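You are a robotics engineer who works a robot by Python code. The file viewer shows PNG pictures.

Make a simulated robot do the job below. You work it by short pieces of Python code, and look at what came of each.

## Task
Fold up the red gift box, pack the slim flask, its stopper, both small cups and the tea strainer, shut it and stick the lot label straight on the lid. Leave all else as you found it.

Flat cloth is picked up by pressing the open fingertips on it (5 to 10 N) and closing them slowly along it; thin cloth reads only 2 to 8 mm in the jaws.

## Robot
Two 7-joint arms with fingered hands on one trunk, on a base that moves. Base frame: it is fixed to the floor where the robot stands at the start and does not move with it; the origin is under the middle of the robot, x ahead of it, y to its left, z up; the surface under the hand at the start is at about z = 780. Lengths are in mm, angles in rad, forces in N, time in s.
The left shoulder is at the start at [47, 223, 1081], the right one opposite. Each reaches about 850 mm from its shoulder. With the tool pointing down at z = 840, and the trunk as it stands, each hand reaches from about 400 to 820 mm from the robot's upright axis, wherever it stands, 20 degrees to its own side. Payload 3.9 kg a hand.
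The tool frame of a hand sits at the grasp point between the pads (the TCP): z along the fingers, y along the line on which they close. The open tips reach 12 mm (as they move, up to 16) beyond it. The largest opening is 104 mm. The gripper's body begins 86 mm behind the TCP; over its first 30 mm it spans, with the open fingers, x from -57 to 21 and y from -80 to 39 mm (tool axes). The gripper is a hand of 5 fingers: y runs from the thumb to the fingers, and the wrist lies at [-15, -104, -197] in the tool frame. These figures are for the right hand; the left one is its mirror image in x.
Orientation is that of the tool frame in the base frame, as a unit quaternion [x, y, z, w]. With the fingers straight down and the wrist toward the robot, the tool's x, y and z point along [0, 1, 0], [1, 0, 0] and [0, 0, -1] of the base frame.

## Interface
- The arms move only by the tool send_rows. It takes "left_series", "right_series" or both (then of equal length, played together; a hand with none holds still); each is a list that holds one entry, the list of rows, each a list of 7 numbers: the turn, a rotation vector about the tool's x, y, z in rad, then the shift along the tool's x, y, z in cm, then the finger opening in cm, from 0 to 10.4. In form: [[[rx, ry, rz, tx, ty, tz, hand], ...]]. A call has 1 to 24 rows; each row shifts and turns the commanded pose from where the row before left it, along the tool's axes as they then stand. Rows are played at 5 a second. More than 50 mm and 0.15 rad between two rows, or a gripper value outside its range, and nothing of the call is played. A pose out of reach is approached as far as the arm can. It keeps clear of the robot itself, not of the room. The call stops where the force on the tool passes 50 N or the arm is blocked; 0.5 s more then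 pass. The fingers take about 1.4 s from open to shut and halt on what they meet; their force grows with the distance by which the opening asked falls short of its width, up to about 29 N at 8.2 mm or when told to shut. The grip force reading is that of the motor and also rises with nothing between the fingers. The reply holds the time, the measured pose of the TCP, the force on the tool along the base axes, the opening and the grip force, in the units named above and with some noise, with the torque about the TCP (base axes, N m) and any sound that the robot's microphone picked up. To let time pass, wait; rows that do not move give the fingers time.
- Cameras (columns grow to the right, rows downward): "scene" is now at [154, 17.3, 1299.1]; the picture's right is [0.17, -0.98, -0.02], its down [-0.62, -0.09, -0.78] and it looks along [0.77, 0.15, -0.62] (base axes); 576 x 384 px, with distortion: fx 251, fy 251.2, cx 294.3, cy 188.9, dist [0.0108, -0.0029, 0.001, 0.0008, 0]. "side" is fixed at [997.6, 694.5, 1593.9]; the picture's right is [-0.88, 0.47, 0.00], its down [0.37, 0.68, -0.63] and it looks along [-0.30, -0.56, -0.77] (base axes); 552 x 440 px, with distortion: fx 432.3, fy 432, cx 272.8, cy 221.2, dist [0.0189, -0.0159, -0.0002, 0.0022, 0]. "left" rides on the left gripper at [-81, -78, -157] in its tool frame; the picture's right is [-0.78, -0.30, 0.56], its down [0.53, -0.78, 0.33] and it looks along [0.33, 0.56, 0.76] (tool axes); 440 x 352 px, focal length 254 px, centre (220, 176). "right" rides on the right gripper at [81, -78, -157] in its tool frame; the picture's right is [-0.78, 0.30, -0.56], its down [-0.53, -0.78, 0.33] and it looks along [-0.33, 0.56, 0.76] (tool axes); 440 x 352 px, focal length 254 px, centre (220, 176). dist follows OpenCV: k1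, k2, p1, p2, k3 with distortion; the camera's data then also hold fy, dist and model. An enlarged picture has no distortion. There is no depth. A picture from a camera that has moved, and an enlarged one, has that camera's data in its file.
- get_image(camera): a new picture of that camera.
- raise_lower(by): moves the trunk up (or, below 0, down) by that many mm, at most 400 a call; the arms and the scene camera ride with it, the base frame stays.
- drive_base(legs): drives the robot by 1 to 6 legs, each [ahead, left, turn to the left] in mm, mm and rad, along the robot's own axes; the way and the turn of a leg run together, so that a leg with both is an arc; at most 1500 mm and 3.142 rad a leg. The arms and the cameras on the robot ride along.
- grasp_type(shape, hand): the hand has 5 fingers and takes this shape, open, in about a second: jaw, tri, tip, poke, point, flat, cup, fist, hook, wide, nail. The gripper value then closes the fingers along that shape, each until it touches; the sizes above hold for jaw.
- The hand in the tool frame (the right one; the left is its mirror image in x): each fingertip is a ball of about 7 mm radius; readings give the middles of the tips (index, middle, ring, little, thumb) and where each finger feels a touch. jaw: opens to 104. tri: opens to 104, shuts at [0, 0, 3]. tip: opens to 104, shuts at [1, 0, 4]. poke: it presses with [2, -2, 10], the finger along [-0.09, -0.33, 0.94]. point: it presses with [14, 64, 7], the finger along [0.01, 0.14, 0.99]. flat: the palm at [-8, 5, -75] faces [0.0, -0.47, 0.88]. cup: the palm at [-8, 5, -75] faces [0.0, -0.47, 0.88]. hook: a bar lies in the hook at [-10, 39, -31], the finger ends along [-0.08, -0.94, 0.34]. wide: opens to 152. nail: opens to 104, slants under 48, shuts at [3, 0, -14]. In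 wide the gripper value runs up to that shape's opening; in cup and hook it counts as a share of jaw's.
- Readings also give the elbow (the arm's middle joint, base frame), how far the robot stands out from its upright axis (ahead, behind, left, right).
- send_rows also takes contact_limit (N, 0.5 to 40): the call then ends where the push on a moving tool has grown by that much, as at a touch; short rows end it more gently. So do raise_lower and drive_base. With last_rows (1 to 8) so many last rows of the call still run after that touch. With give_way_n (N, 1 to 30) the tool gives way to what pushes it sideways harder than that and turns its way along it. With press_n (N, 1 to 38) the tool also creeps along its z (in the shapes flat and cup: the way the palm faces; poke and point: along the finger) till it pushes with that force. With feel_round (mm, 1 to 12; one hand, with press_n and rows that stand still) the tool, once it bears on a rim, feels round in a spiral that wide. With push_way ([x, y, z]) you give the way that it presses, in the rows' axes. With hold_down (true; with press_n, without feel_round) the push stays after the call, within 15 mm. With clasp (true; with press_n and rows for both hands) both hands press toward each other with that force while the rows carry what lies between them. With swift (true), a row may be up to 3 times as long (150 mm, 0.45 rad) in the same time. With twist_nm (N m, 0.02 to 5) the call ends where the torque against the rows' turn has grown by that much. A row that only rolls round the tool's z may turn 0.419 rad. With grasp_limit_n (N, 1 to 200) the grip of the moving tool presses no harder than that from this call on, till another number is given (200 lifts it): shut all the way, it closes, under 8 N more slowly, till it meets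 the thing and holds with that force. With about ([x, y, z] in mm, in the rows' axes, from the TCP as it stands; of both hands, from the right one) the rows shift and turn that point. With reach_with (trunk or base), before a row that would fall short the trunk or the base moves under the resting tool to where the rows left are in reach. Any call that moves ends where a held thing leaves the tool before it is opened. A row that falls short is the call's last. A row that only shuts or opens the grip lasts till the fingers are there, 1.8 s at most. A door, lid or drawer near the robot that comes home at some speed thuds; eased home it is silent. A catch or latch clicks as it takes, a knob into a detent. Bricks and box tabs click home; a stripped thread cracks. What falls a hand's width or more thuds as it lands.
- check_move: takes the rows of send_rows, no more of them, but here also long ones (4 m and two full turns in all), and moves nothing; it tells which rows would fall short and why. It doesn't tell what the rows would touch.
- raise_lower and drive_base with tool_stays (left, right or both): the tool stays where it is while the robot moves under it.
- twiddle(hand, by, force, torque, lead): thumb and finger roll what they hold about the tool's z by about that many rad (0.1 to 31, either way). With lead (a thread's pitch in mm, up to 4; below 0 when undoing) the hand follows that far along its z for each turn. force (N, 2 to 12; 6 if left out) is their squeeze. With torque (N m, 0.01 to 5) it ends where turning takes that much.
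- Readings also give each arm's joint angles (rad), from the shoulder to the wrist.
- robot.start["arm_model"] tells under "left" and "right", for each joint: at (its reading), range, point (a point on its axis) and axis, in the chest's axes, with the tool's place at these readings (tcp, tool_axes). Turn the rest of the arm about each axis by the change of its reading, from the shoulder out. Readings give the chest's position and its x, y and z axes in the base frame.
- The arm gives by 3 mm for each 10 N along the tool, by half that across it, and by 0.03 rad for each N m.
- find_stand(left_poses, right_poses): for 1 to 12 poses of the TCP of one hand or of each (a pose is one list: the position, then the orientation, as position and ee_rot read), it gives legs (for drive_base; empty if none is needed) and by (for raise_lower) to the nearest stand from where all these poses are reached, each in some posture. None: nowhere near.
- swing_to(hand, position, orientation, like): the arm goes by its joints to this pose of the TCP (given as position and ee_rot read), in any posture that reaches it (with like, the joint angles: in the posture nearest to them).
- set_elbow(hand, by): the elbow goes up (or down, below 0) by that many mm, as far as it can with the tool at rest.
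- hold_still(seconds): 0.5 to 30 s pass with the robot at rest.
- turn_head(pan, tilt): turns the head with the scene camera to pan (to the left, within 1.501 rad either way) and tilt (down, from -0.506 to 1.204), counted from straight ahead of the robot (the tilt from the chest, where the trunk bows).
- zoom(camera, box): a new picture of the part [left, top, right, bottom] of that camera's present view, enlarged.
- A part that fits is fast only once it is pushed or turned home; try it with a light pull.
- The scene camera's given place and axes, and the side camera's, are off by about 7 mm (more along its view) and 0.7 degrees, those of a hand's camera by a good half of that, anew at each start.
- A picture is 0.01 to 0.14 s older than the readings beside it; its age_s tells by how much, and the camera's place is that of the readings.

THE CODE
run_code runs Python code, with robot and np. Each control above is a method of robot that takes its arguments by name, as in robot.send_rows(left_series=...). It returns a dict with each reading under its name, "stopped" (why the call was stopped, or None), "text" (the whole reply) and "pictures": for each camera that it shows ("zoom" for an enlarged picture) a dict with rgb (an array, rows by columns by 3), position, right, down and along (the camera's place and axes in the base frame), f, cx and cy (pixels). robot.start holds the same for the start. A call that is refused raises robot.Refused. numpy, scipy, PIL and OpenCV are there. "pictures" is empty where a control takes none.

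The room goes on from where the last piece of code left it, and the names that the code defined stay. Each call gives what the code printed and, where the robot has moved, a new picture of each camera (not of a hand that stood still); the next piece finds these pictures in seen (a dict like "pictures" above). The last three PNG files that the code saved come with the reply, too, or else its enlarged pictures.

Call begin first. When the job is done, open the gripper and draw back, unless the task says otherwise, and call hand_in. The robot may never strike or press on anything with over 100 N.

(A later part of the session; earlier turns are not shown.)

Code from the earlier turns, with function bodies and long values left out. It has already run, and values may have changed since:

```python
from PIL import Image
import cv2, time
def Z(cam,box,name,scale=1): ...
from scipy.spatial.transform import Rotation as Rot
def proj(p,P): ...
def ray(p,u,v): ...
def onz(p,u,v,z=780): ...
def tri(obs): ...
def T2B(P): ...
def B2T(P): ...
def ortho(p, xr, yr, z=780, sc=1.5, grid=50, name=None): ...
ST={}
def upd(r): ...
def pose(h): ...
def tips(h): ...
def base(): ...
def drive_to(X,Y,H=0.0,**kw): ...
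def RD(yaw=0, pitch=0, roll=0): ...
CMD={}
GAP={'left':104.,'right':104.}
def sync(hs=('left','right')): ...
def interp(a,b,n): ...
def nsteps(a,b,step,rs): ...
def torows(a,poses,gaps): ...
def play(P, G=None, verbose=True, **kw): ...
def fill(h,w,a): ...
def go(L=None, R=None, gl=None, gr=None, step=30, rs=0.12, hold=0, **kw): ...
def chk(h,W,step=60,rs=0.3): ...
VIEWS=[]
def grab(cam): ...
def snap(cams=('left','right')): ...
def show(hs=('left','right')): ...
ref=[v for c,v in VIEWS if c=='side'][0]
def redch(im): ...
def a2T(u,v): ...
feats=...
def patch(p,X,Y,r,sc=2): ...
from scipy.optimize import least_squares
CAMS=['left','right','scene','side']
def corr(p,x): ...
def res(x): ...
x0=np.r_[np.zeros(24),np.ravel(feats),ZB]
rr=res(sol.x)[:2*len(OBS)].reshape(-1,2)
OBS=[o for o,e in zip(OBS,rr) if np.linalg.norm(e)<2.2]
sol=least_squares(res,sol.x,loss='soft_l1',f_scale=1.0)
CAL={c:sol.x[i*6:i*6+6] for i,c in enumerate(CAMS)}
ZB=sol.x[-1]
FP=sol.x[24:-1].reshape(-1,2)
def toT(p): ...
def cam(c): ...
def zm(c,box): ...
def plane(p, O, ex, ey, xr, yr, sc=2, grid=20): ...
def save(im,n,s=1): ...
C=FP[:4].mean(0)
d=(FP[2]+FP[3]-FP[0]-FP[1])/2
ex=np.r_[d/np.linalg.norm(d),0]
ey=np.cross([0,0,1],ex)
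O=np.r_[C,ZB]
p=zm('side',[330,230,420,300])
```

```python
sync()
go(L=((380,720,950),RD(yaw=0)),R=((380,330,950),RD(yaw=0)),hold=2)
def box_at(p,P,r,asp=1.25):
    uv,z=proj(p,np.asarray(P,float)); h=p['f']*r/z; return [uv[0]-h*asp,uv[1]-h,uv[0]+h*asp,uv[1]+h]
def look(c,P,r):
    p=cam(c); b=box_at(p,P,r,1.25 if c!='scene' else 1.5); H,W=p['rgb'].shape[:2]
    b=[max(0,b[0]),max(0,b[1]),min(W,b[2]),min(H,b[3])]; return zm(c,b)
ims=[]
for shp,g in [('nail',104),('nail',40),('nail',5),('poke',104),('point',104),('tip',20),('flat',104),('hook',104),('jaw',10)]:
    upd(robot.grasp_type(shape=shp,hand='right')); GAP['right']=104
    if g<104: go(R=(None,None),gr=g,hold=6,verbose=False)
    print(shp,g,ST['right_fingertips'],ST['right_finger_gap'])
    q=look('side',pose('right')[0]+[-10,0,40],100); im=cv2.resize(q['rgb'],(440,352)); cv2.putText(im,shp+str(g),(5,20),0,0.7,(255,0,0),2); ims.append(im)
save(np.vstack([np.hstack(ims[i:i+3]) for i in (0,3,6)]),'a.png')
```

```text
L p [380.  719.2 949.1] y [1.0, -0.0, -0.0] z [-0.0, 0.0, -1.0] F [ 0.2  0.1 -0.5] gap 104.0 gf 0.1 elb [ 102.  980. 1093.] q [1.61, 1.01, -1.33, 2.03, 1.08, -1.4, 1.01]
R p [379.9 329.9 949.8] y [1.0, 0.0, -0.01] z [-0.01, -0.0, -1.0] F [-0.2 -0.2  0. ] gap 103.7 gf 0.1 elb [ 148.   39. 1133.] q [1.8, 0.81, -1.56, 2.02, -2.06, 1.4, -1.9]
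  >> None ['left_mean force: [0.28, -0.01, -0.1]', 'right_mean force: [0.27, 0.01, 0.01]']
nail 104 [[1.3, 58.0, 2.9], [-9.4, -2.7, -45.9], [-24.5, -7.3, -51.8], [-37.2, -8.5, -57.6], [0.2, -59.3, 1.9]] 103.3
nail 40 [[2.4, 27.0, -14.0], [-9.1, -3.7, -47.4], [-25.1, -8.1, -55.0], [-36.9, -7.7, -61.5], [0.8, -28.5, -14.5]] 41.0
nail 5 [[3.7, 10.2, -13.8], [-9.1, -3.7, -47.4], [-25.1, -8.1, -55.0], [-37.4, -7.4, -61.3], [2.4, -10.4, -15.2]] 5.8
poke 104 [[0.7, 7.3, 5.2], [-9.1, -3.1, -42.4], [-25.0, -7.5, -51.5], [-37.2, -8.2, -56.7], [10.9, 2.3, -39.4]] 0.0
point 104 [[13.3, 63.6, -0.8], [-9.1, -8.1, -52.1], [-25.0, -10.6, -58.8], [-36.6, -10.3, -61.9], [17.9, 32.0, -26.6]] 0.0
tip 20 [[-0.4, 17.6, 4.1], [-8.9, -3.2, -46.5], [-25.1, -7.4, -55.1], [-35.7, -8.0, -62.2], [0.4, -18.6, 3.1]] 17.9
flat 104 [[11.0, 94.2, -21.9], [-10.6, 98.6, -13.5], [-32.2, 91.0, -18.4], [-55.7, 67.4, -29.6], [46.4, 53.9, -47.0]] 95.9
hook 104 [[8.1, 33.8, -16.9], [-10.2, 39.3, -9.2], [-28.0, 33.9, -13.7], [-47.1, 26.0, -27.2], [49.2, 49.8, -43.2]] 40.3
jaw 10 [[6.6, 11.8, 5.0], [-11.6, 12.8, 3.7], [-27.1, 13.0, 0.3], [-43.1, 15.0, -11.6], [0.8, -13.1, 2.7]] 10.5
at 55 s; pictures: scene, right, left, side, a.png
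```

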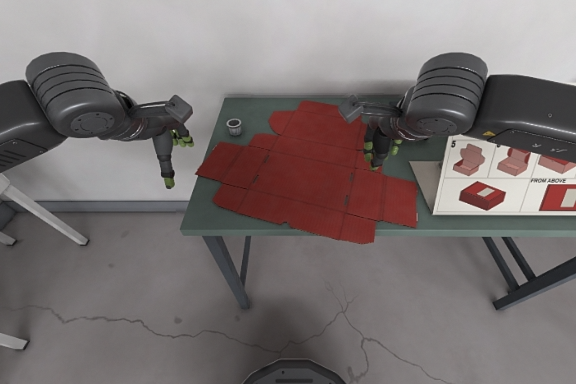

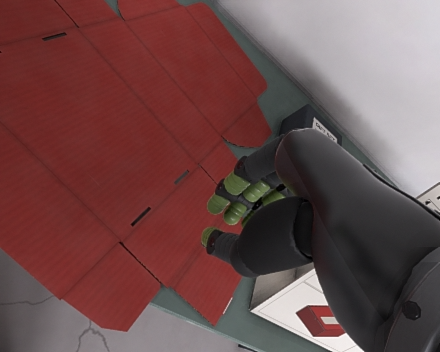

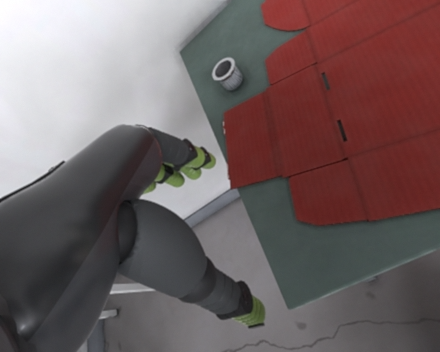

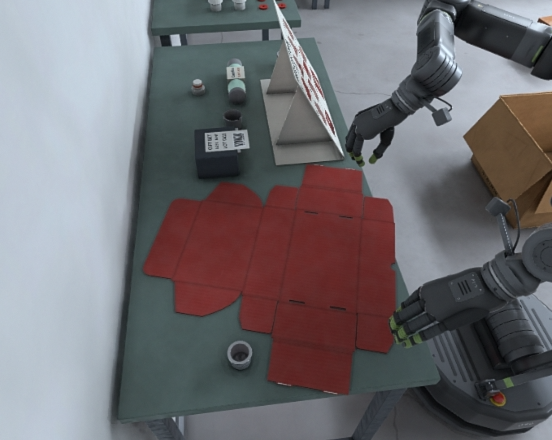

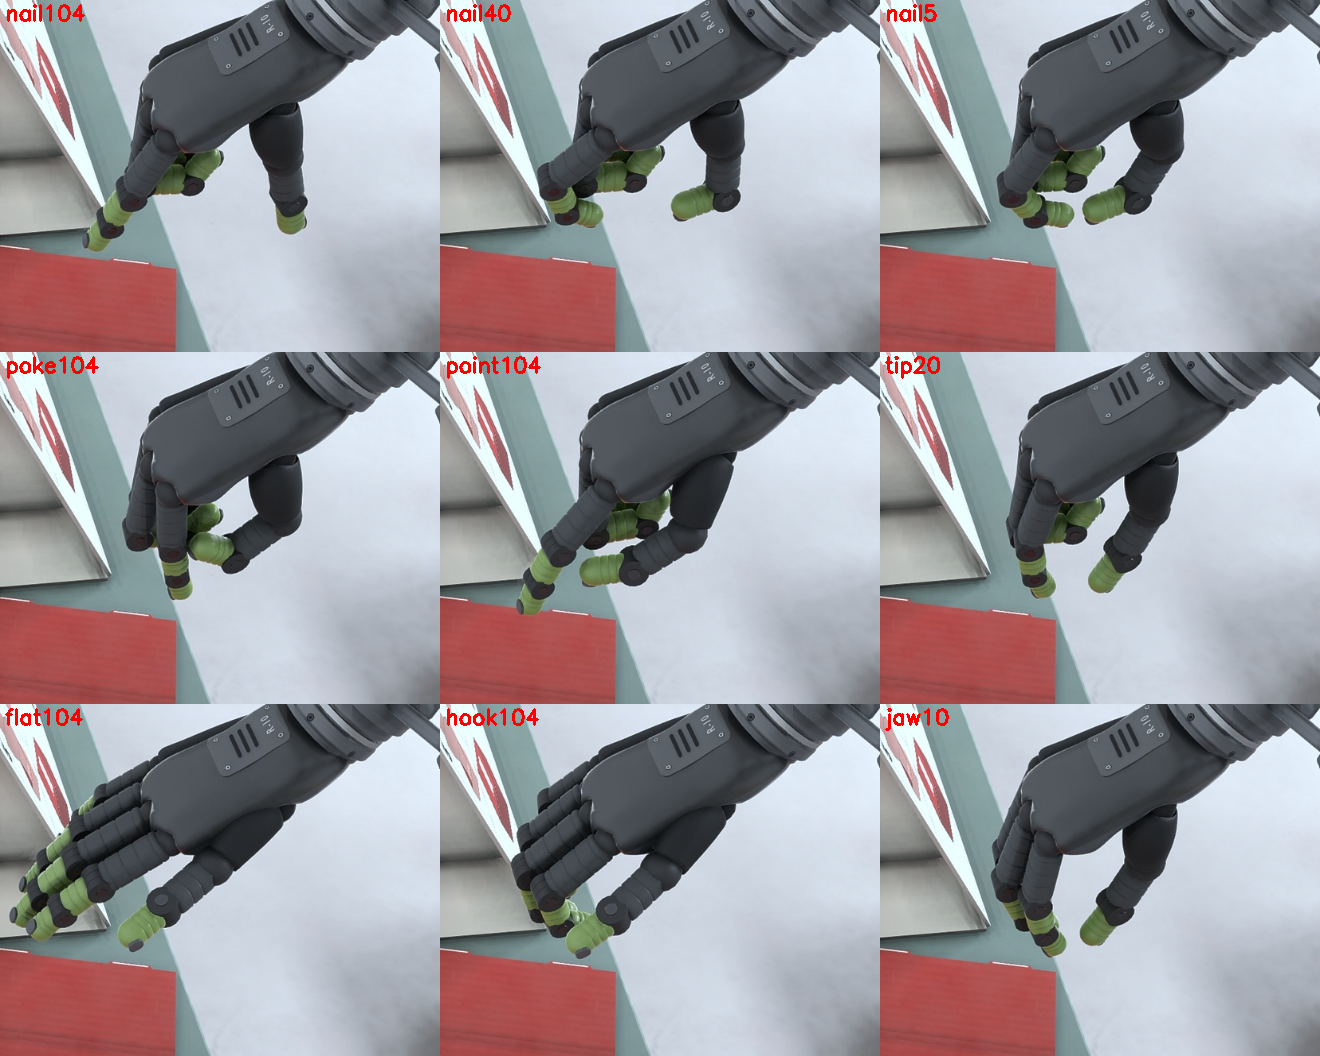

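```python
upd(robot.grasp_type(shape='jaw',hand='right')); GAP['right']=104
def draw(p,polys,col=(0,255,255),s=1,im=None,th=1):
    if im is None:
        im=p['rgb'].copy()
        if s!=1: im=cv2.resize(im,None,fx=s,fy=s,interpolation=cv2.INTER_CUBIC)
    for P in polys:
        uv,z=proj(p,np.asarray(P,float)); 
        if (z<=0).any(): continue
        cv2.polylines(im,[np.round(((uv+0.5)*s-0.5)*8).astype(np.int32)],False,col,th,cv2.LINE_AA,3)
    return im
def circ(c,r,n=40,ax=None):
    t=np.linspace(0,2*np.pi,n+1); return np.asarray(c,float)+r*np.stack([np.cos(t),np.sin(t),0*t],1)
q1=look('side',[690,685,810],50); q2=look('scene',[690,685,810],50); q3=look('left',[690,685,810],50)
save(np.hstack([cv2.resize(q['rgb'],None,fx=1,fy=1)[:350,:] for q in (q1,q2,q3)]),'a.png'); print([q['rgb'].shape for q in (q1,q2,q3)])
EX=np.array([0,-1,0.]);EY=np.array([1,0,0.])
p=zm('side',[100,180,460,440]); save(plane(p,[0,0,782],EX,EY,(-800,-500),(300,950),sc=1.6,grid=20),'b.png')
```

```text
[(443, 552, 3), (384, 576, 3), (352, 440, 3)]
at 57 s; pictures: scene, right, side, a.png, b.png
```

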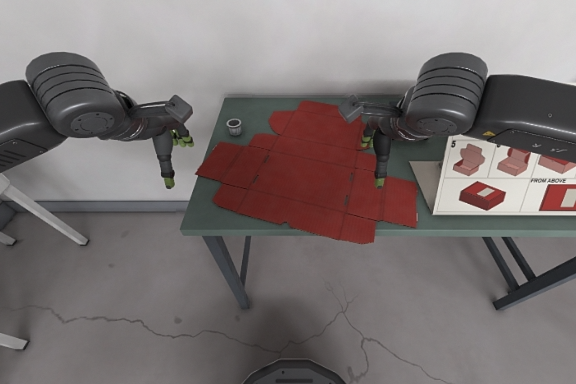

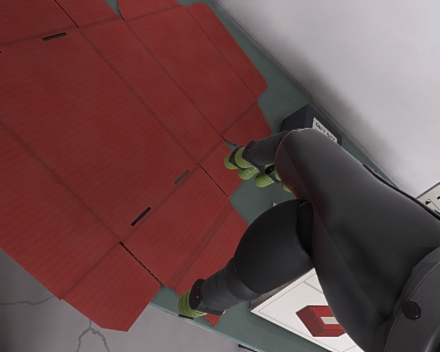

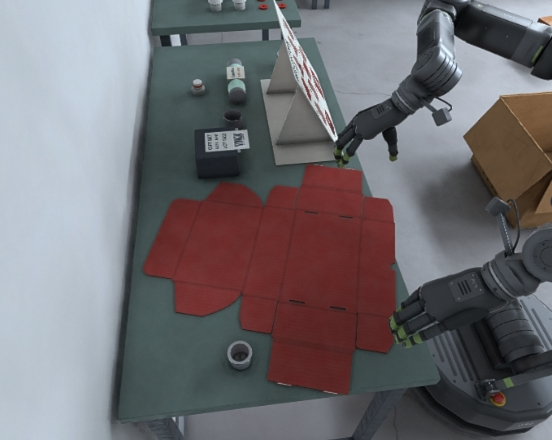

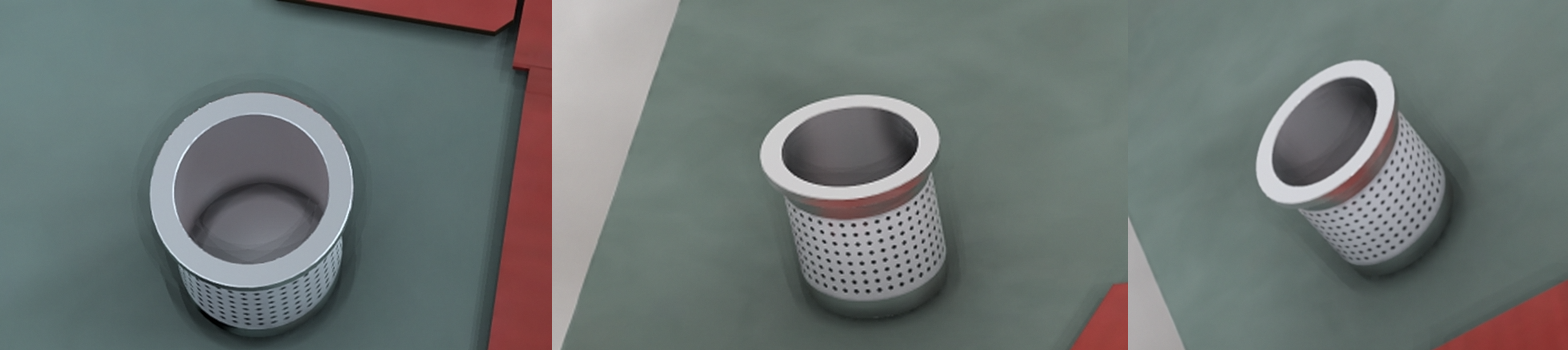

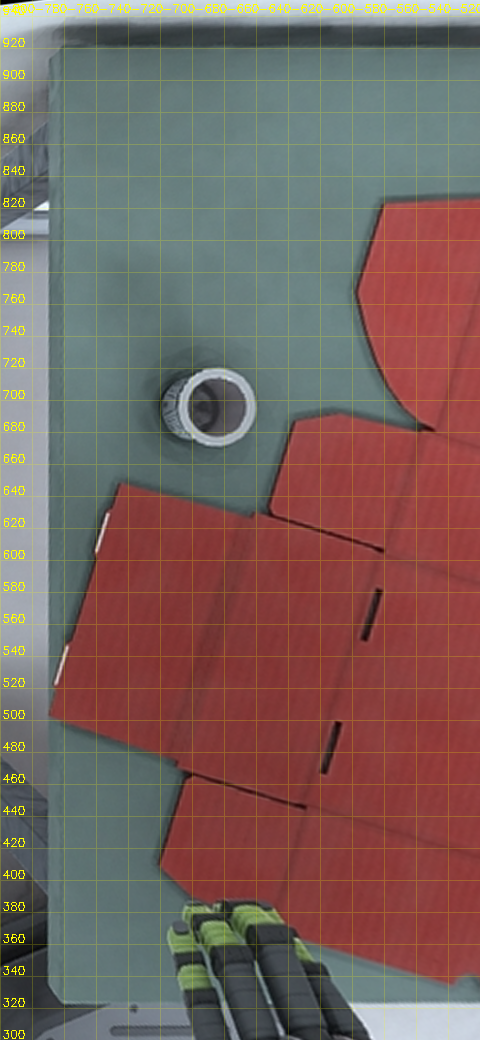

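```python
STR,e=tri([(q1,251.5,189),(q2,298,146),(q3,197,132)]);print(STR,e)
save(np.hstack([draw(q,[circ(STR,23),circ([*STR[:2],782],19.5)])[:350] for q in (q1,q2,q3)]),'a.png')
go(L=((350,720,950),None),R=((330,330,950),None))
drive_to(-20,540,0); sync(); show()
chk('left',[((STR[0],STR[1],900),RD(yaw=0)),((STR[0],STR[1],815),RD(yaw=0))]);
```

```text
[694.9 681.8 821.9] [np.float64(0.5571809029819109), np.float64(0.7169190066313541), np.float64(0.4725375527250779)]
L p [348.4 718.7 950. ] y [1.0, 0.0, -0.0] z [-0.0, 0.0, -1.0] F [-0.1 -0.3  0.4] gap 104.0 gf 0.1 elb [  87.  988. 1092.] q [1.6, 1.06, -1.31, 2.14, 1.08, -1.44, 1.08]
R p [330.1 331.1 950.5] y [1.0, 0.0, -0.01] z [-0.01, -0.0, -1.0] F [-0.7 -0.2  0.3] gap 97.8 gf 0.1 elb [ 136.   29. 1130.] q [1.81, 0.87, -1.54, 2.2, -2.05, 1.48, -1.79]
base [-12.3 539.7   0. ] None
L p [465.2 770.5 949.5] y [1.0, 0.0, -0.01] z [-0.01, 0.0, -1.0] F [0.3 0.3 0.4] gap 104.0 gf 0.1 elb [ 201. 1038. 1093.] q [1.6, 1.06, -1.31, 2.14, 1.08, -1.44, 1.08]
R p [447.8 382.9 948.8] y [1.0, 0.0, -0.01] z [-0.01, -0.0, -1.0] F [ 0.4 -0.1  0.6] gap 97.8 gf 0.2 elb [ 252.   78. 1129.] q [1.81, 0.87, -1.55, 2.2, -2.05, 1.48, -1.79]
left every row is in reach
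left fingertips at the last pose, as now bent (base frame): [[947.0, 357.0, 812.0], [954.0, 372.0, 811.0], [961.0, 388.0, 815.0], [964.0, 403.0, 834.0], [840.0, 405.0, 813.0]]
at 62 s; pictures: scene, right, left, side, a.png
```

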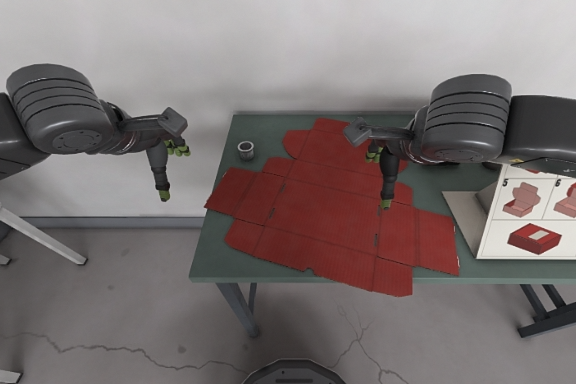

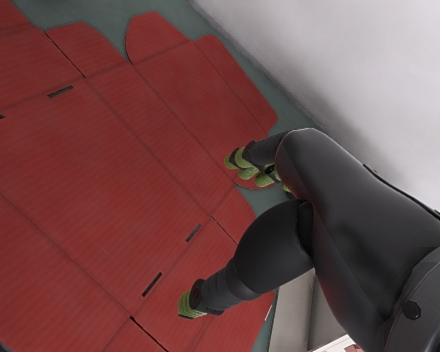

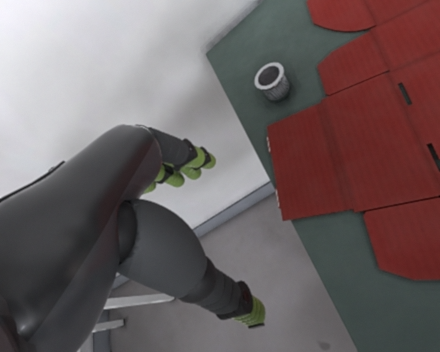

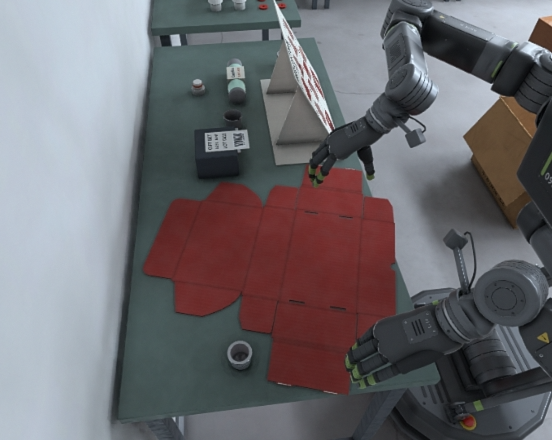

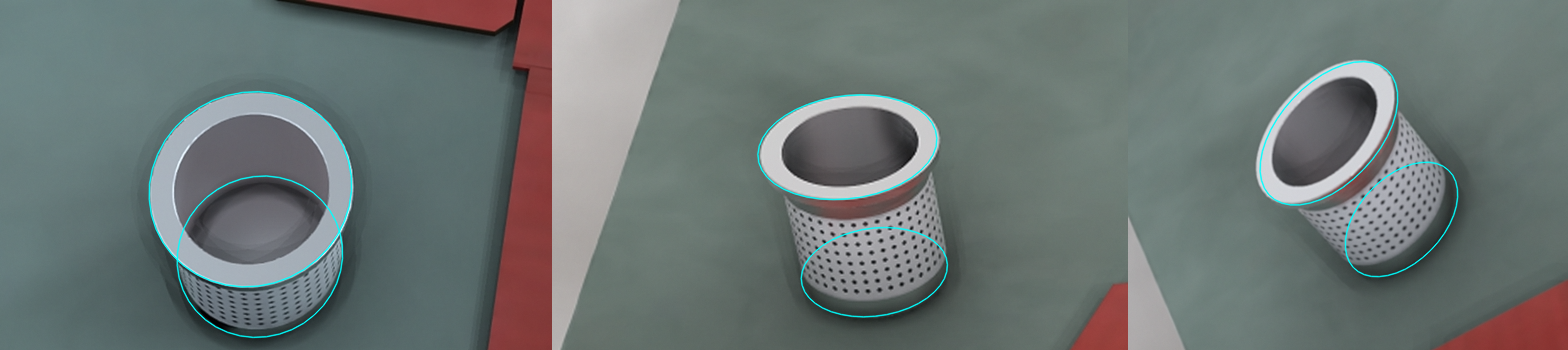

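```python
def shape(h,s):
    upd(robot.grasp_type(shape=s,hand=h)); GAP[h]=104
    sync([h])
shape('left','tri'); 
go(L=((STR[0],STR[1],880),RD(yaw=0)),gl=70,hold=2); print(ST['left_fingertips'])
sync(['left']); go(L=((STR[0],STR[1],807),RD()),contact_limit=4)
q1=look('side',[690,685,810],70); q3=look('left',[690,685,810],70)
save(np.hstack([q['rgb'][:350] for q in (q1,q3)]),'a.png')
```

```text
L p [696.1 682.5 883.3] y [1.0, 0.0, -0.0] z [-0.0, -0.0, -1.0] F [-0.   0.6  0.8] gap 70.1 gf 0.0 elb [ 338.  863. 1068.] q [1.56, 0.37, -1.39, 1.03, 0.99, -1.13, 0.73]
  >> None ['left_mean force: [0.16, 0.03, -0.1]', 'right_mean force: [0.11, -0.03, 0.12]']
[[-9.3, 42.0, 5.3], [9.1, 41.6, 4.1], [25.5, -7.3, -55.0], [36.1, -7.8, -62.2], [0.5, -42.5, 2.7]]
L p [695.7 682.  805.8] y [1.0, -0.01, 0.0] z [0.0, 0.0, -1.0] F [-0.6 -0.4  0. ] gap 70.1 gf 0.1 elb [ 331.  857. 1026.] q [1.43, 0.35, -1.4, 0.98, 0.9, -1.0, 0.75]
at 73 s; pictures: scene, left, side, a.png
```

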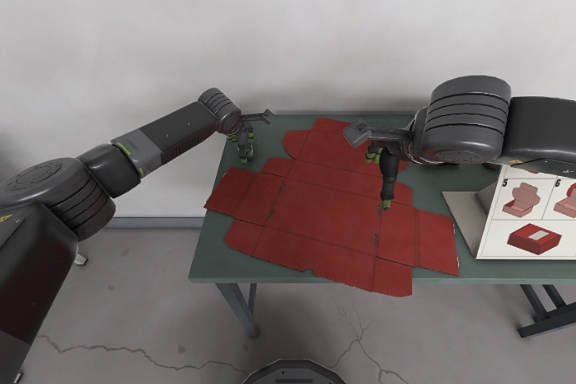

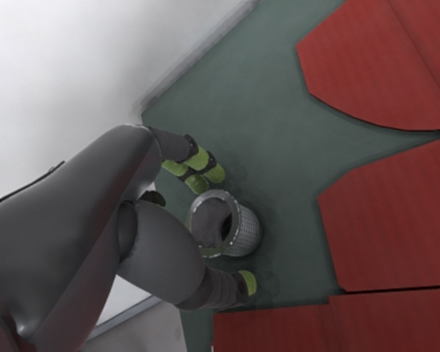

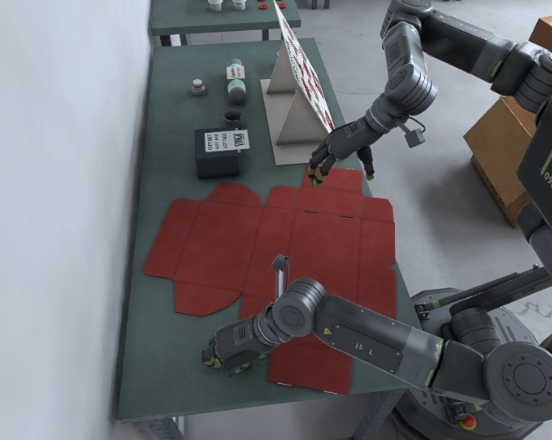

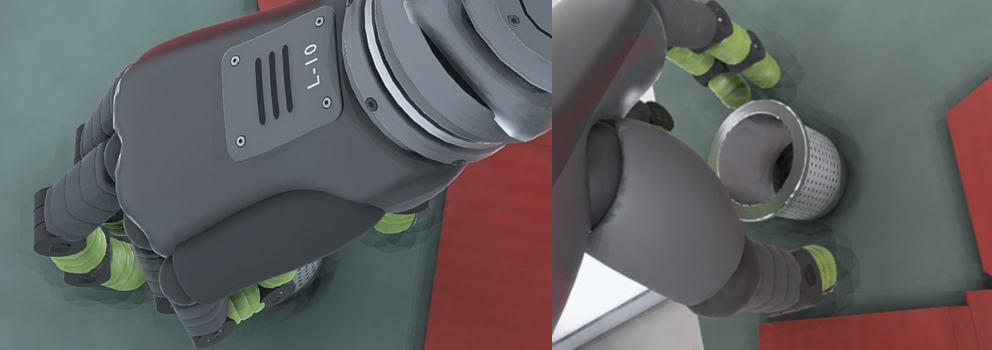

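```python
def grip(h,g,n=1,**kw):
    return play({h:[CMD[h]]*n},{h:g},**kw)
grip('left',0,3,grasp_limit_n=8)
go(L=((STR[0],STR[1],840),None),step=10); go(L=((620,740,930),None))
BX=dict(O=O+1.2*-ex, yaw=-17.05)
def bframe():
    a=np.radians(BX['yaw']); ey=np.array([np.cos(a),np.sin(a),0]); ex=np.array([np.sin(a),-np.cos(a),0]); return ex,ey
def bp(x,y,z=0):
    ex,ey=bframe(); return BX['O']+x*ex+y*ey+[0,0,z]
print(BX)
sync(['right']); go(R=(bp(0,0,60),RD(yaw=5,pitch=1)),gr=104,hold=2)
sync(['right']); go(R=(bp(0,0,0),RD(yaw=5,pitch=1)),contact_limit=4,step=15); print(tips('right'))
```

```text
L p [695.7 681.7 806.1] y [1.0, -0.01, 0.0] z [0.0, 0.0, -1.0] F [0.6 0.1 0.2] gap 29.6 gf 7.7 elb [ 331.  857. 1026.] q [1.43, 0.35, -1.4, 0.98, 0.9, -1.0, 0.75]
  >> None ['left_mean force: [-0.01, 0.18, 0.1]', 'left_touch: [[-6.9, 16.7, 4.6], [5.5, 16.2, 4.2], -, -, [-0.6, -19.5, 1.5]]', 'right_mean force: [0.1, 0.08, -0.03]']
L p [694.6 682.9 836.8] y [1.0, -0.01, 0.0] z [0.0, 0.0, -1.0] F [ 0.6 -0.3  0.3] gap 29.8 gf 8.5 elb [ 332.  860. 1045.] q [1.49, 0.38, -1.42, 1.03, 0.94, -1.05, 0.76]
  >> None ['left_touch: [[-7.4, 15.0, 3.9], [5.6, 15.7, 3.8], -, -, [0.1, -19.6, 1.5]]']
L p [621.2 742.2 926.7] y [1.0, -0.01, 0.0] z [0.0, 0.0, -1.0] F [-0.1 -0.   0.4] gap 29.8 gf 8.0 elb [ 290.  958. 1079.] q [1.59, 0.69, -1.36, 1.5, 1.02, -1.26, 0.83]
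  >> None ['left_touch: [[-8.3, 15.8, 3.8], [6.2, 16.1, 4.7], -, -, [-0.6, -20.0, 1.6]]']
{'O': array([487.6, 461. , 784.9]), 'yaw': -17.05}
R p [485.8 459.4 846.9] y [1.0, 0.09, 0.02] z [0.02, -0.0, -1.0] F [-0.5 -0.5  0.3] gap 97.8 gf 0.0 elb [ 307.  143. 1074.] q [1.6, 0.62, -1.67, 2.0, -2.35, 1.33, -1.72]
  >> None ['left_mean force: [-0.2, -0.26, -0.37]', 'left_touch: [[-8.5, 15.8, 4.2], [6.0, 16.2, 4.1], -, -, [-0.4, -19.2, 1.8]]', 'right_mean force: [-0.16, 0.02, -0.23]']
R p [490.6 463.  794.5] y [1.0, 0.09, 0.02] z [0.02, 0.0, -1.0] F [-0.4 -0.4  1.5] gap 97.8 gf 0.0 elb [ 305.  149. 1047.] q [1.5, 0.59, -1.72, 1.93, -2.48, 1.26, -1.68]
  >> stopped in row 5 (right hand): the force on the tool changed by as much as was asked; the commanded pose now lies on the row's line, as far along as the tool got ['left_touch: [[-7.9, 16.1, 3.6], [6.6, 16.4, 4.1], -, -, [-0.8, -19.5, 1.9]]', 'right_touch: [-, [-8.5, 62.7, 12.4], -, -, -]', "stopped in row 5 (right hand): the force on the tool changed by as much as was asked; the commanded pose now lies on the row's line, as far along as the tool got"]
[[547.9 474.3 792.8]
 [550.5 457.3 792.5]
 [551.9 440.8 796.3]
 [550.7 425.1 814.7]
 [431.9 458.1 792.1]]
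at 85 s; pictures: scene, right, left, side
```

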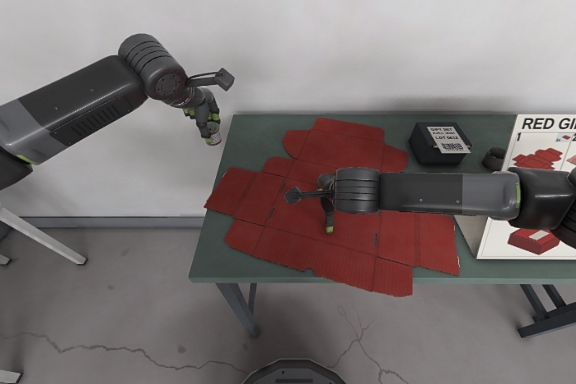

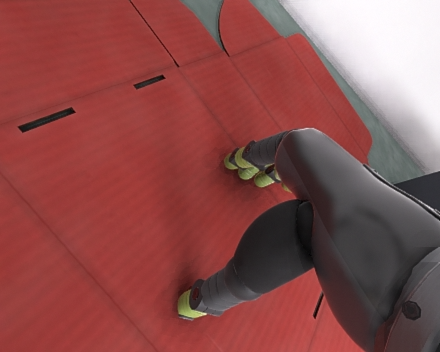

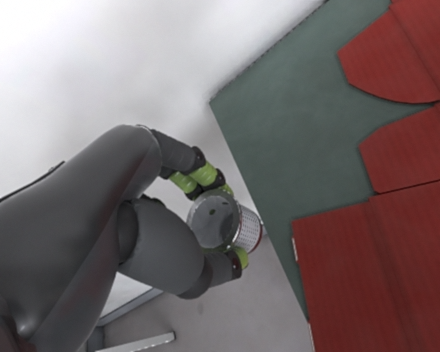

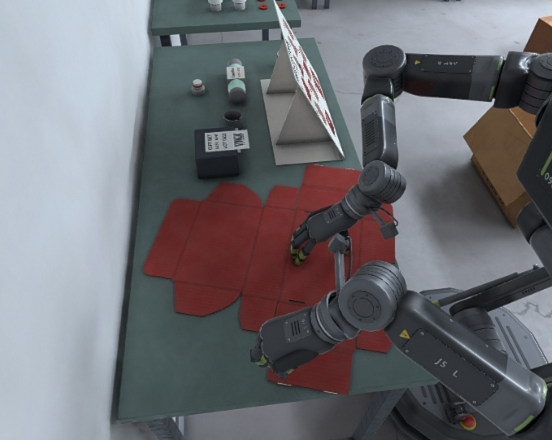

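```python
def settle(hs=('left','right'),t=0.6):
    upd(robot.hold_still(seconds=t)); sync(hs)
settle(['right'])
play({'right':[CMD['right']]*5},press_n=7)
p0,Rr=CMD['right']; 
def Rz(d): return Rot.from_euler('z',d,degrees=True).as_matrix()
rel=p0-BX['O']
w1=(p0+[-5,50,0],Rr)
w2=(np.r_[428,672,BX['O'][2]]+Rz(17.05)@rel,Rz(17.05)@Rr)
go(R=[w1,w2],step=12,press_n=7)
```

```text
R p [492.2 463.6 793.5] y [1.0, 0.09, 0.03] z [0.03, -0.0, -1.0] F [-2.6 -1.2  7.6] gap 96.1 gf 0.1 elb [ 305.  153. 1045.] q [1.49, 0.59, -1.72, 1.93, -2.49, 1.26, -1.68]
  >> None ['left_mean force: [-0.14, 0.0, -0.15]', 'left_touch: [[-7.2, 16.9, 4.0], [5.9, 15.1, 4.8], -, -, [0.6, -20.1, 1.6]]', 'right_mean force: [-1.26, -0.59, 5.87]', 'right_touch: [-, [-9.3, 61.3, 11.4], -, -, [-0.3, -60.0, 8.4]]']
R p [432.8 675.5 792.9] y [0.93, 0.37, 0.03] z [0.03, 0.01, -1.0] F [ 0.4 -1.2  6.1] gap 93.3 gf 0.0 elb [ 349.  319. 1033.] q [1.48, 0.05, -1.72, 1.7, -2.47, 1.3, -1.7]
  >> None ['left_touch: [[-6.5, 15.8, 4.0], [6.2, 15.7, 4.2], -, -, [-0.8, -20.8, 1.8]]', 'right_touch: [-, [-9.4, 62.1, 13.0], -, -, [-3.7, -61.0, 8.8]]']
at 94 s; pictures: scene, right, side
```

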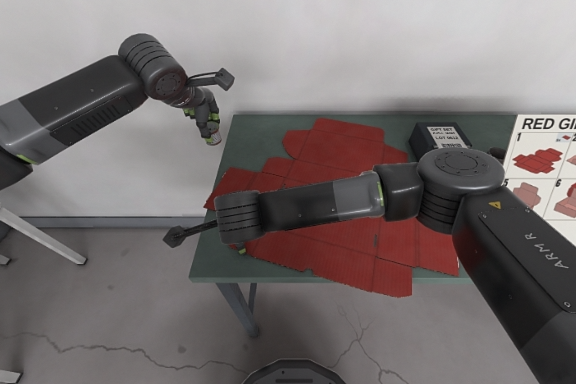

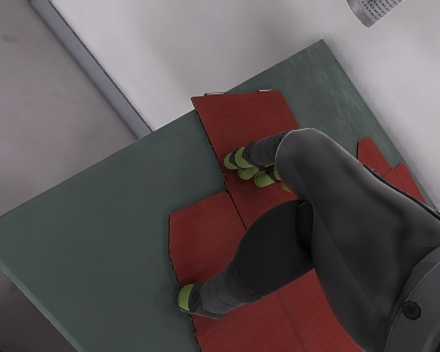

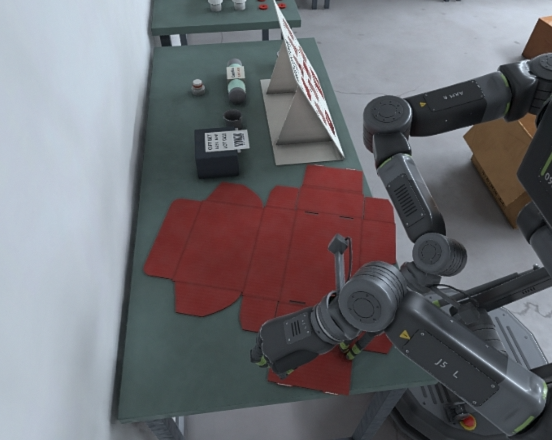

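```python
settle(['right']); go(R=[(CMD['right'][0]+[0,0,50],None),((400,400,920),RD(yaw=10))])
# articulated model of the box. angles in degrees, folding up/inward positive
def mir(P): return [(-x,y) for x,y in P]
PAN={}
PAN['floor']=(None,None,None,[(-134,-81.5),(134,-81.5),(134,81.5),(-134,81.5)])
PAN['front']=('floor',(0,-81.5),(-1,0),[(-131,-81.5),(-131,-162.5),(-11,-162.5),(-8,-155),(0,-152),(8,-155),(11,-162.5),(131,-162.5),(131,-81.5)])
PAN['back']=('floor',(0,81.5),(1,0),[(-131,81.5),(-131,163),(131,163),(131,81.5)])
PAN['lid']=('back',(0,163),(1,0),[(-123,163),(-123,322),(123,322),(123,163)])
PAN['tuck']=('lid',(0,322),(1,0),[(-118,322),(-118,378),(-112,391),(-98,397),(98,397),(112,391),(118,378),(118,322)])
for sname,sg in(('L',-1),('R',1)):
    m=lambda P:[(sg*x,y) for x,y in P]
    PAN['end'+sname]=('floor',(sg*134,0),(0,-sg),m([(134,-83),(215,-83),(215,83),(134,83)]))
    PAN['strip'+sname]=('end'+sname,(sg*215,0),(0,-sg),m([(215,-79),(221.5,-79),(221.5,79),(215,79)]))
    PAN['in'+sname]=('strip'+sname,(sg*221.5,0),(0,-sg),m([(221.5,-79),(301,-76),(301,-59),(304,-57),(304,-29),(301,-27),(301,27),(304,29),(304,57),(301,59),(301,76),(221.5,79)]))
    PAN['ef'+sname]=('front',(sg*131,0),(0,-sg),m([(131,-85),(204,-85),(208,-89),(208,-145),(183,-157),(131,-161)]))
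    PAN['eb'+sname]=('back',(sg*131,0),(0,-sg),m([(131,85),(204,85),(208,89),(208,145),(183,157),(131,161)]))
    PAN['dust'+sname]=('lid',(sg*123,0),(0,-sg),m([(123,165),(135,167),(146,172),(159,182),(171,195),(183,211),(195,232),(195,290),(123,316)]))
ANG={k:0. for k in PAN}
def frames(ang=None,bx=None):
    ang={**ANG,**(ang or {})}; bx=bx or BX
    a=np.radians(bx['yaw']); Rb=np.array([[np.sin(a),-np.cos(a),0],[np.cos(a),np.sin(a),0],[0,0,1]]).T
    if 'tilt' in bx: Rb=Rb@Rot.from_rotvec(np.radians([*bx['tilt'],0])).as_matrix()
    F={'floor':(Rb,np.array(bx['O'],float))}
    for k,(par,pt,ax,_) in PAN.items():
        if par is None: continue
        Rp,tp=F[par]; Rl=Rot.from_rotvec(np.radians(ang[k])*np.r_[ax,0.]).as_matrix(); c=np.r_[pt,-1.5]
        F[k]=(Rp@Rl,tp+Rp@(c-Rl@c))
    return F
def pp(k,x,y,z=0,ang=None,bx=None):
    R,t=frames(ang,bx)[k]; return t+R@np.array([x,y,z],float)
def wires(ang=None,bx=None,keys=None,z=0):
    F=frames(ang,bx); out=[]
    for k in (keys or PAN):
        P=np.array([(*q,z) for q in PAN[k][3]+PAN[k][3][:1]],float); out.append(P@F[k][0].T+F[k][1])
    if not keys or 'floor' in keys:
        for sx in(-1,1):
            for sy in(-1,1): out.append(np.array([(sx*a,sy*b,0) for a,b in [(125,26),(129.5,26),(129.5,60),(125,60),(125,26)]])@F['floor'][0].T+F['floor'][1])
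    return out
p=zm('side',[130,150,410,420]); save(draw(p,wires(),s=1.8),'a.png')
```

```text
R p [400.3 396.9 916. ] y [0.98, 0.18, -0.0] z [-0.0, 0.0, -1.0] F [ 0.3 -0.2 -0.5] gap 103.6 gf 0.0 elb [ 237.   66. 1106.] q [1.7, 0.93, -1.54, 2.37, -2.14, 1.4, -1.84]
  >> None ['left_touch: [[-6.8, 16.4, 3.8], [6.2, 15.5, 3.9], -, -, [0.3, -21.0, 1.6]]']
at 100 s; pictures: scene, right, side, a.png
```

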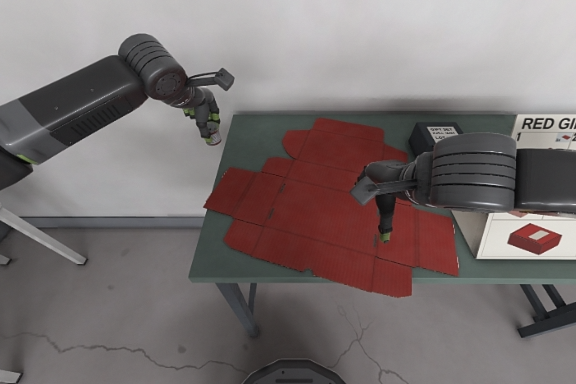

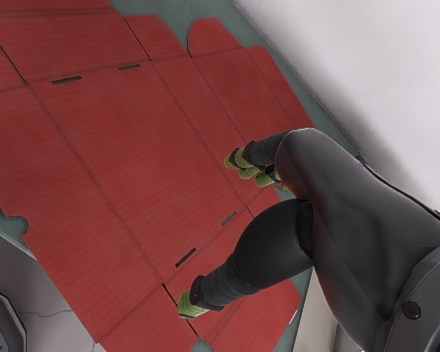

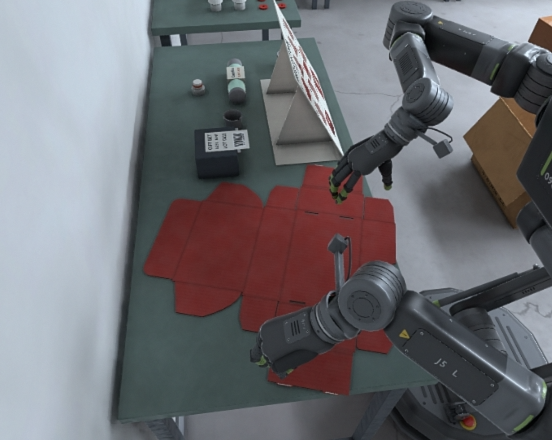

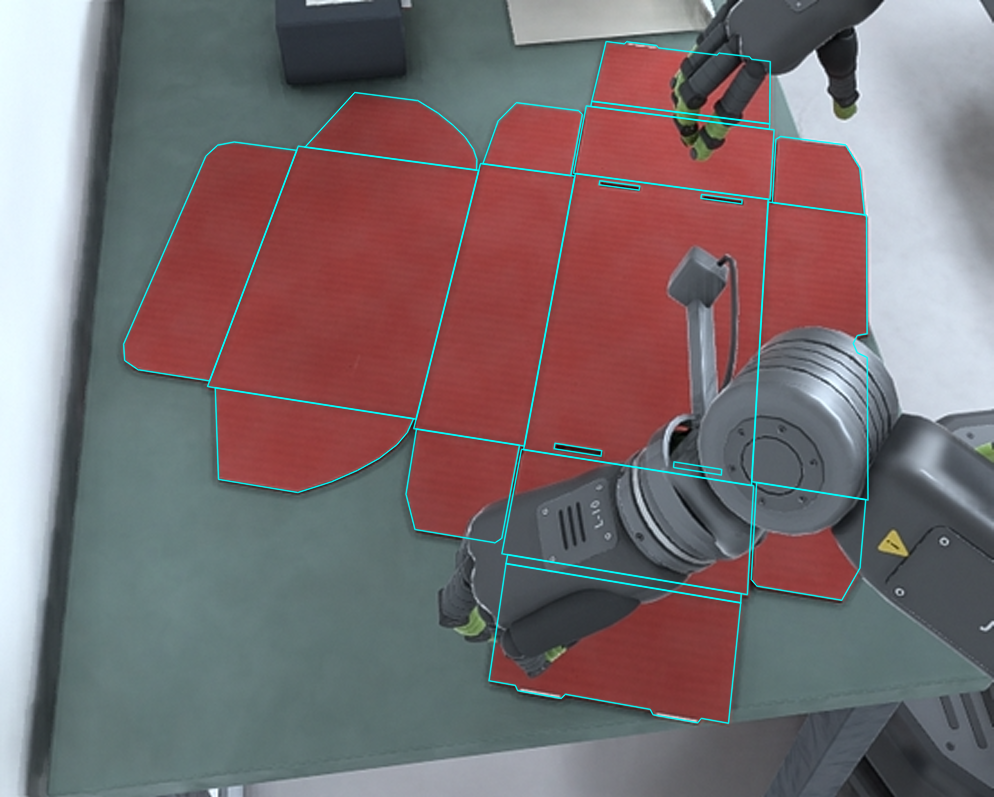

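```python
drive_to(25,540,0); settle(); show(['left'])
chk('left',[((842,700,900),RD(yaw=0)),((842,700,806),RD(yaw=0))]);
```

```text
base [ 21.6 539.8   0. ] None
L p [659.  741.6 927.9] y [1.0, -0.01, 0.0] z [0.0, 0.0, -1.0] F [-0.4  0.4 -1.1] gap 28.4 gf 8.4 elb [ 329.  956. 1087.] q [1.59, 0.69, -1.36, 1.5, 1.02, -1.26, 0.83]
  >> None ['left_mean force: [-0.24, -0.35, -0.09]', 'left_touch: [[-7.1, 16.0, 3.6], [5.7, 16.3, 3.4], -, -, [-0.1, -20.3, 2.4]]', 'right_mean force: [0.23, -0.35, -0.29]']
left left hand would fall short: row 1, 2 (row 1: the arm is stretched; short by 45.0 mm and 0.0 rad; the last pose is in reach with the trunk moved by -100.0 mm; with reach_with the robot looks for a place from which the rows are in reach)
left fingertips at the last pose, as now bent (base frame): [[1055.0, 330.0, 802.0], [1060.0, 346.0, 802.0], [1044.0, 370.0, 871.0], [1046.0, 382.0, 875.0], [1014.0, 354.0, 802.0]]
at 102 s; pictures: scene, right, left, side
```

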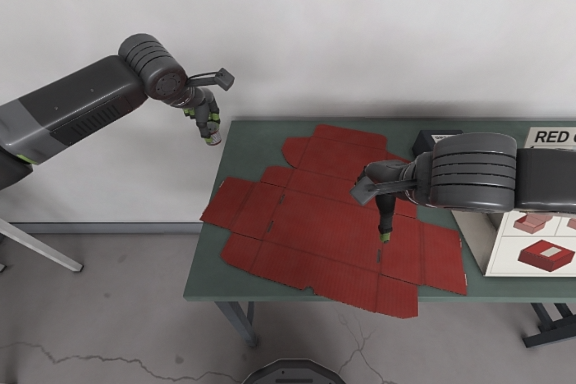

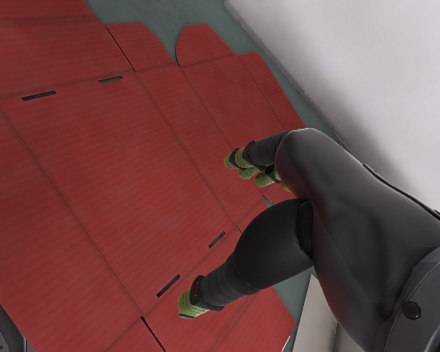

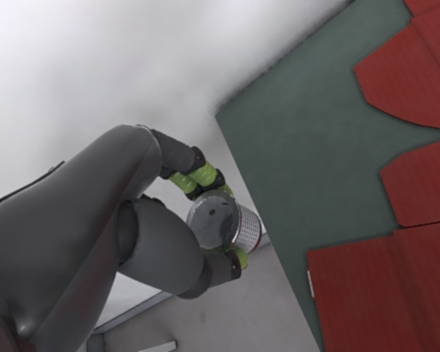

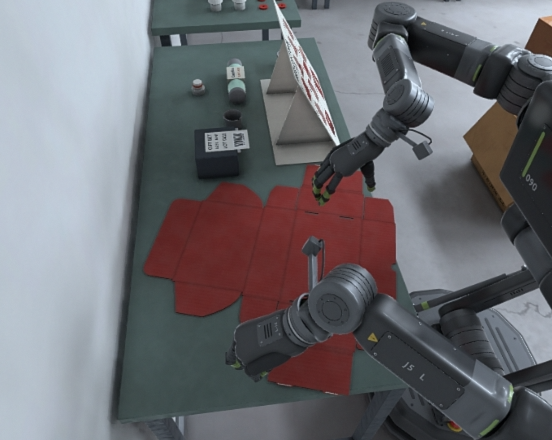

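```python
upd(robot.raise_lower(by=-100,tool_stays='both')); settle(); show(); print(ST['chest position'],ST['stands out'])
r=chk('left',[((842,700,880),RD(yaw=0)),((842,700,806),RD(yaw=0))]);
if 'every row' in r['text']:
    go(L=((842,700,870),RD(yaw=0)),step=20,hold=2)
    go(L=((842,700,803),None),contact_limit=2.5,step=10)
```

```text
L p [659.4 741.8 927.1] y [1.0, -0.01, 0.0] z [0.0, 0.0, -1.0] F [ 0.4 -0.7  0.3] gap 28.4 gf 8.4 elb [ 363.  967. 1010.] q [1.9, 0.72, -1.22, 1.61, 1.14, -1.52, 0.82]
R p [436.2 396.2 917.1] y [0.98, 0.18, -0.0] z [-0.0, 0.0, -1.0] F [0.1 0.  0.4] gap 103.6 gf 0.1 elb [ 316.   69. 1048.] q [2.08, 0.92, -1.27, 2.4, -1.73, 1.63, -1.84]
  >> None ['left_mean force: [-0.14, 0.2, -0.19]', 'left_touch: [[-7.3, 15.6, 3.8], [6.6, 16.7, 4.3], -, -, [-0.1, -20.8, 2.2]]', 'right_mean force: [-0.35, -0.19, -0.58]']
[262.8, 476.2, 996.6] [694.0, 440.0, 502.0, 541.0]
left left hand would fall short: row 1 (row 1: the arm is stretched; short by 8.0 mm and 0.0 rad; another posture of the arm reaches the last pose; with reach_with the robot looks for a place from which the rows are in reach)
left fingertips at the last pose, as now bent (base frame): [[1054.0, 330.0, 802.0], [1059.0, 346.0, 802.0], [1043.0, 370.0, 871.0], [1046.0, 382.0, 876.0], [1013.0, 354.0, 803.0]]
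at 105 s; pictures: scene, side
```

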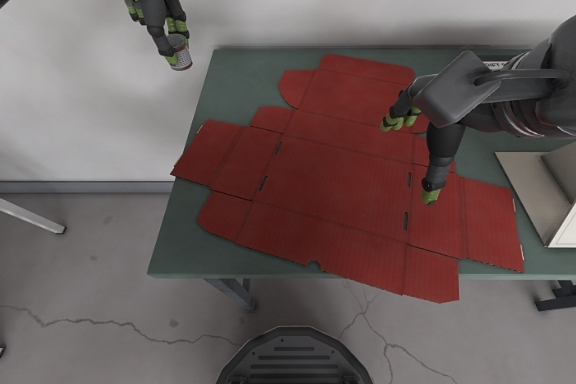

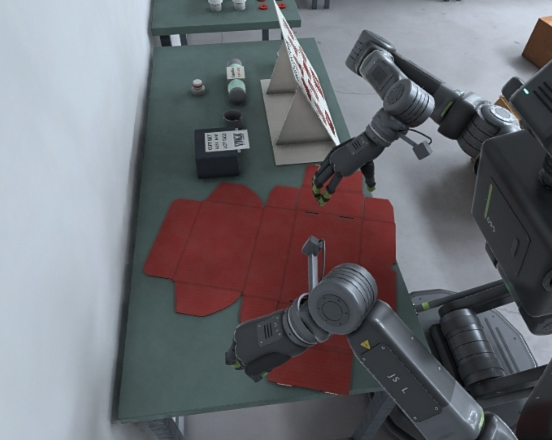

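```python
r=chk('left',[((830,715,850),RD(yaw=0)),((830,715,803),RD(yaw=0))]);
if 'every row' in r['text']:
    go(L=((830,715,845),RD(yaw=0)),step=20,hold=2)
    go(L=((830,715,801),None),contact_limit=2.5,step=10)
    save(look('side',[830,715,800],70)['rgb'],'a.png')
```

```text
left every row is in reach
left fingertips at the last pose, as now bent (base frame): [[1049.0, 348.0, 799.0], [1054.0, 364.0, 799.0], [1038.0, 389.0, 868.0], [1040.0, 401.0, 873.0], [1008.0, 372.0, 800.0]]
L p [830.1 714.7 847.1] y [1.0, 0.0, 0.0] z [0.0, 0.0, -1.0] F [ 0.4  0.9 -0.4] gap 28.3 gf 8.0 elb [ 432.  804. 1000.] q [1.84, 0.18, -1.23, 0.53, 1.06, -1.14, 0.34]
  >> None ['left_mean force: [0.18, -0.04, -0.33]', 'left_touch: [[-7.4, 16.5, 4.1], [5.4, 15.9, 4.0], -, -, [0.0, -19.8, 2.4]]', 'right_mean force: [0.18, 0.06, 0.07]']
L p [829.8 713.3 807. ] y [1.0, 0.0, 0.0] z [0.0, 0.0, -1.0] F [0.2 0.7 1.1] gap 29.0 gf 7.8 elb [430. 810. 974.] q [1.77, 0.2, -1.23, 0.57, 1.03, -1.09, 0.38]
  >> stopped in row 5 (left hand): the force on the tool changed by as much as was asked; the commanded pose now lies on the row's line, as far along as the tool got ['left_touch: [[-6.5, 16.6, 4.0], [7.5, 15.3, 4.1], -, -, [0.1, -19.7, 2.0]]', "stopped in row 5 (left hand): the force on the tool changed by as much as was asked; the commanded pose now lies on the row's line, as far along as the tool got"]
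at 111 s; pictures: scene, left, side, a.png
```

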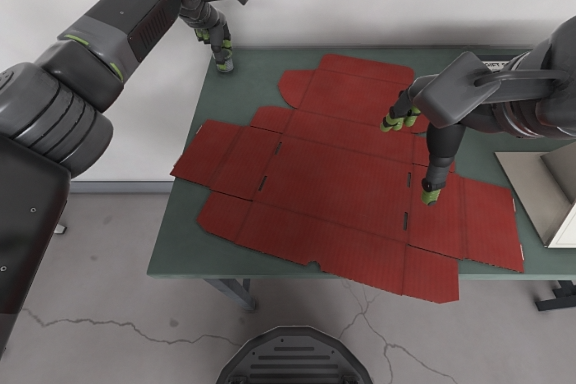

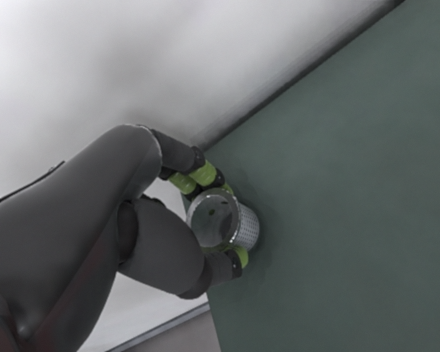

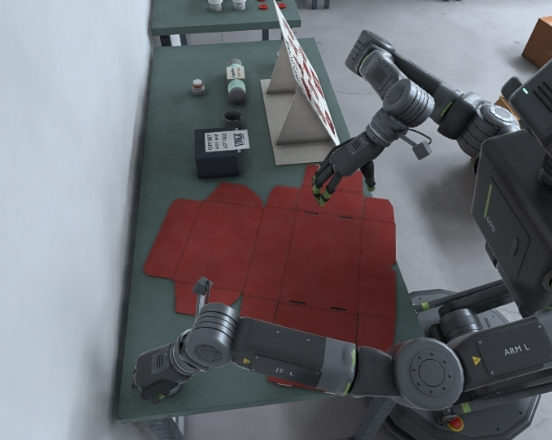

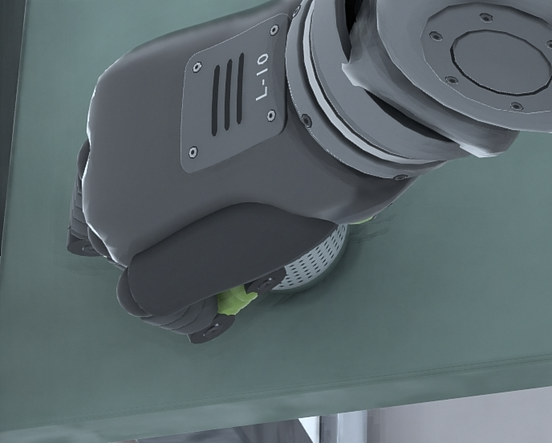

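```python
grip('left',66,2)
go(L=[((825,713,870),None),((600,720,930),None)],step=20)
STR=np.array([830,713.5,822.])
upd(robot.raise_lower(by=60,tool_stays='both')); 
drive_to(-200,560,0); settle()
shape('left','poke'); shape('right','point'); settle(); show()
print(ST['left_fingertips'],ST['right_fingertips'])
q=look('side',STR,60); save(draw(q,[circ(STR,23)]),'a.png')
```

```text
L p [829.5 713.  807.4] y [1.0, 0.0, 0.0] z [0.0, 0.0, -1.0] F [ 0.2  0.7 -0.1] gap 69.1 gf 0.0 elb [431. 810. 974.] q [1.77, 0.2, -1.23, 0.57, 1.03, -1.09, 0.38]
  >> None ['left_mean force: [-0.16, 0.07, 0.55]', 'right_mean force: [-0.08, -0.22, 0.01]']
L p [599.7 722.6 927.9] y [1.0, 0.0, 0.0] z [0.0, 0.0, -1.0] F [ 0.3  0.1 -0.2] gap 69.1 gf 0.1 elb [355. 972. 994.] q [1.83, 0.75, -1.12, 1.85, 1.13, -1.67, 0.96]
base [-203.2  561.1   -0. ] None
L p [375.1 741.2 927.7] y [1.0, -0.0, 0.0] z [0.0, 0.0, -1.0] F [-0.8  0.8 -0.5] gap 0.1 gf 0.0 elb [ 107.  998. 1039.] q [1.66, 0.76, -1.23, 1.81, 1.03, -1.5, 0.98]
R p [213.  416.4 917.3] y [0.98, 0.18, -0.0] z [-0.0, 0.0, -1.0] F [-0.4 -0.4  0.3] gap 0.2 gf 0.0 elb [  67.   83. 1079.] q [1.85, 0.94, -1.44, 2.4, -1.97, 1.49, -1.84]
  >> None ['left_mean force: [-0.26, -0.08, 0.04]', 'right_mean force: [0.01, 0.15, -0.11]']
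[[-3.5, 1.0, 2.5], [8.7, -5.0, -46.3], [25.6, -6.7, -54.7], [36.6, -8.1, -61.5], [-5.6, -3.4, -41.4]] [[13.8, 60.3, 2.4], [-9.4, -6.4, -57.1], [-24.3, -9.9, -62.5], [-36.5, -10.9, -67.0], [17.2, 30.5, -26.7]]
at 125 s; pictures: scene, right, left, side, a.png
```

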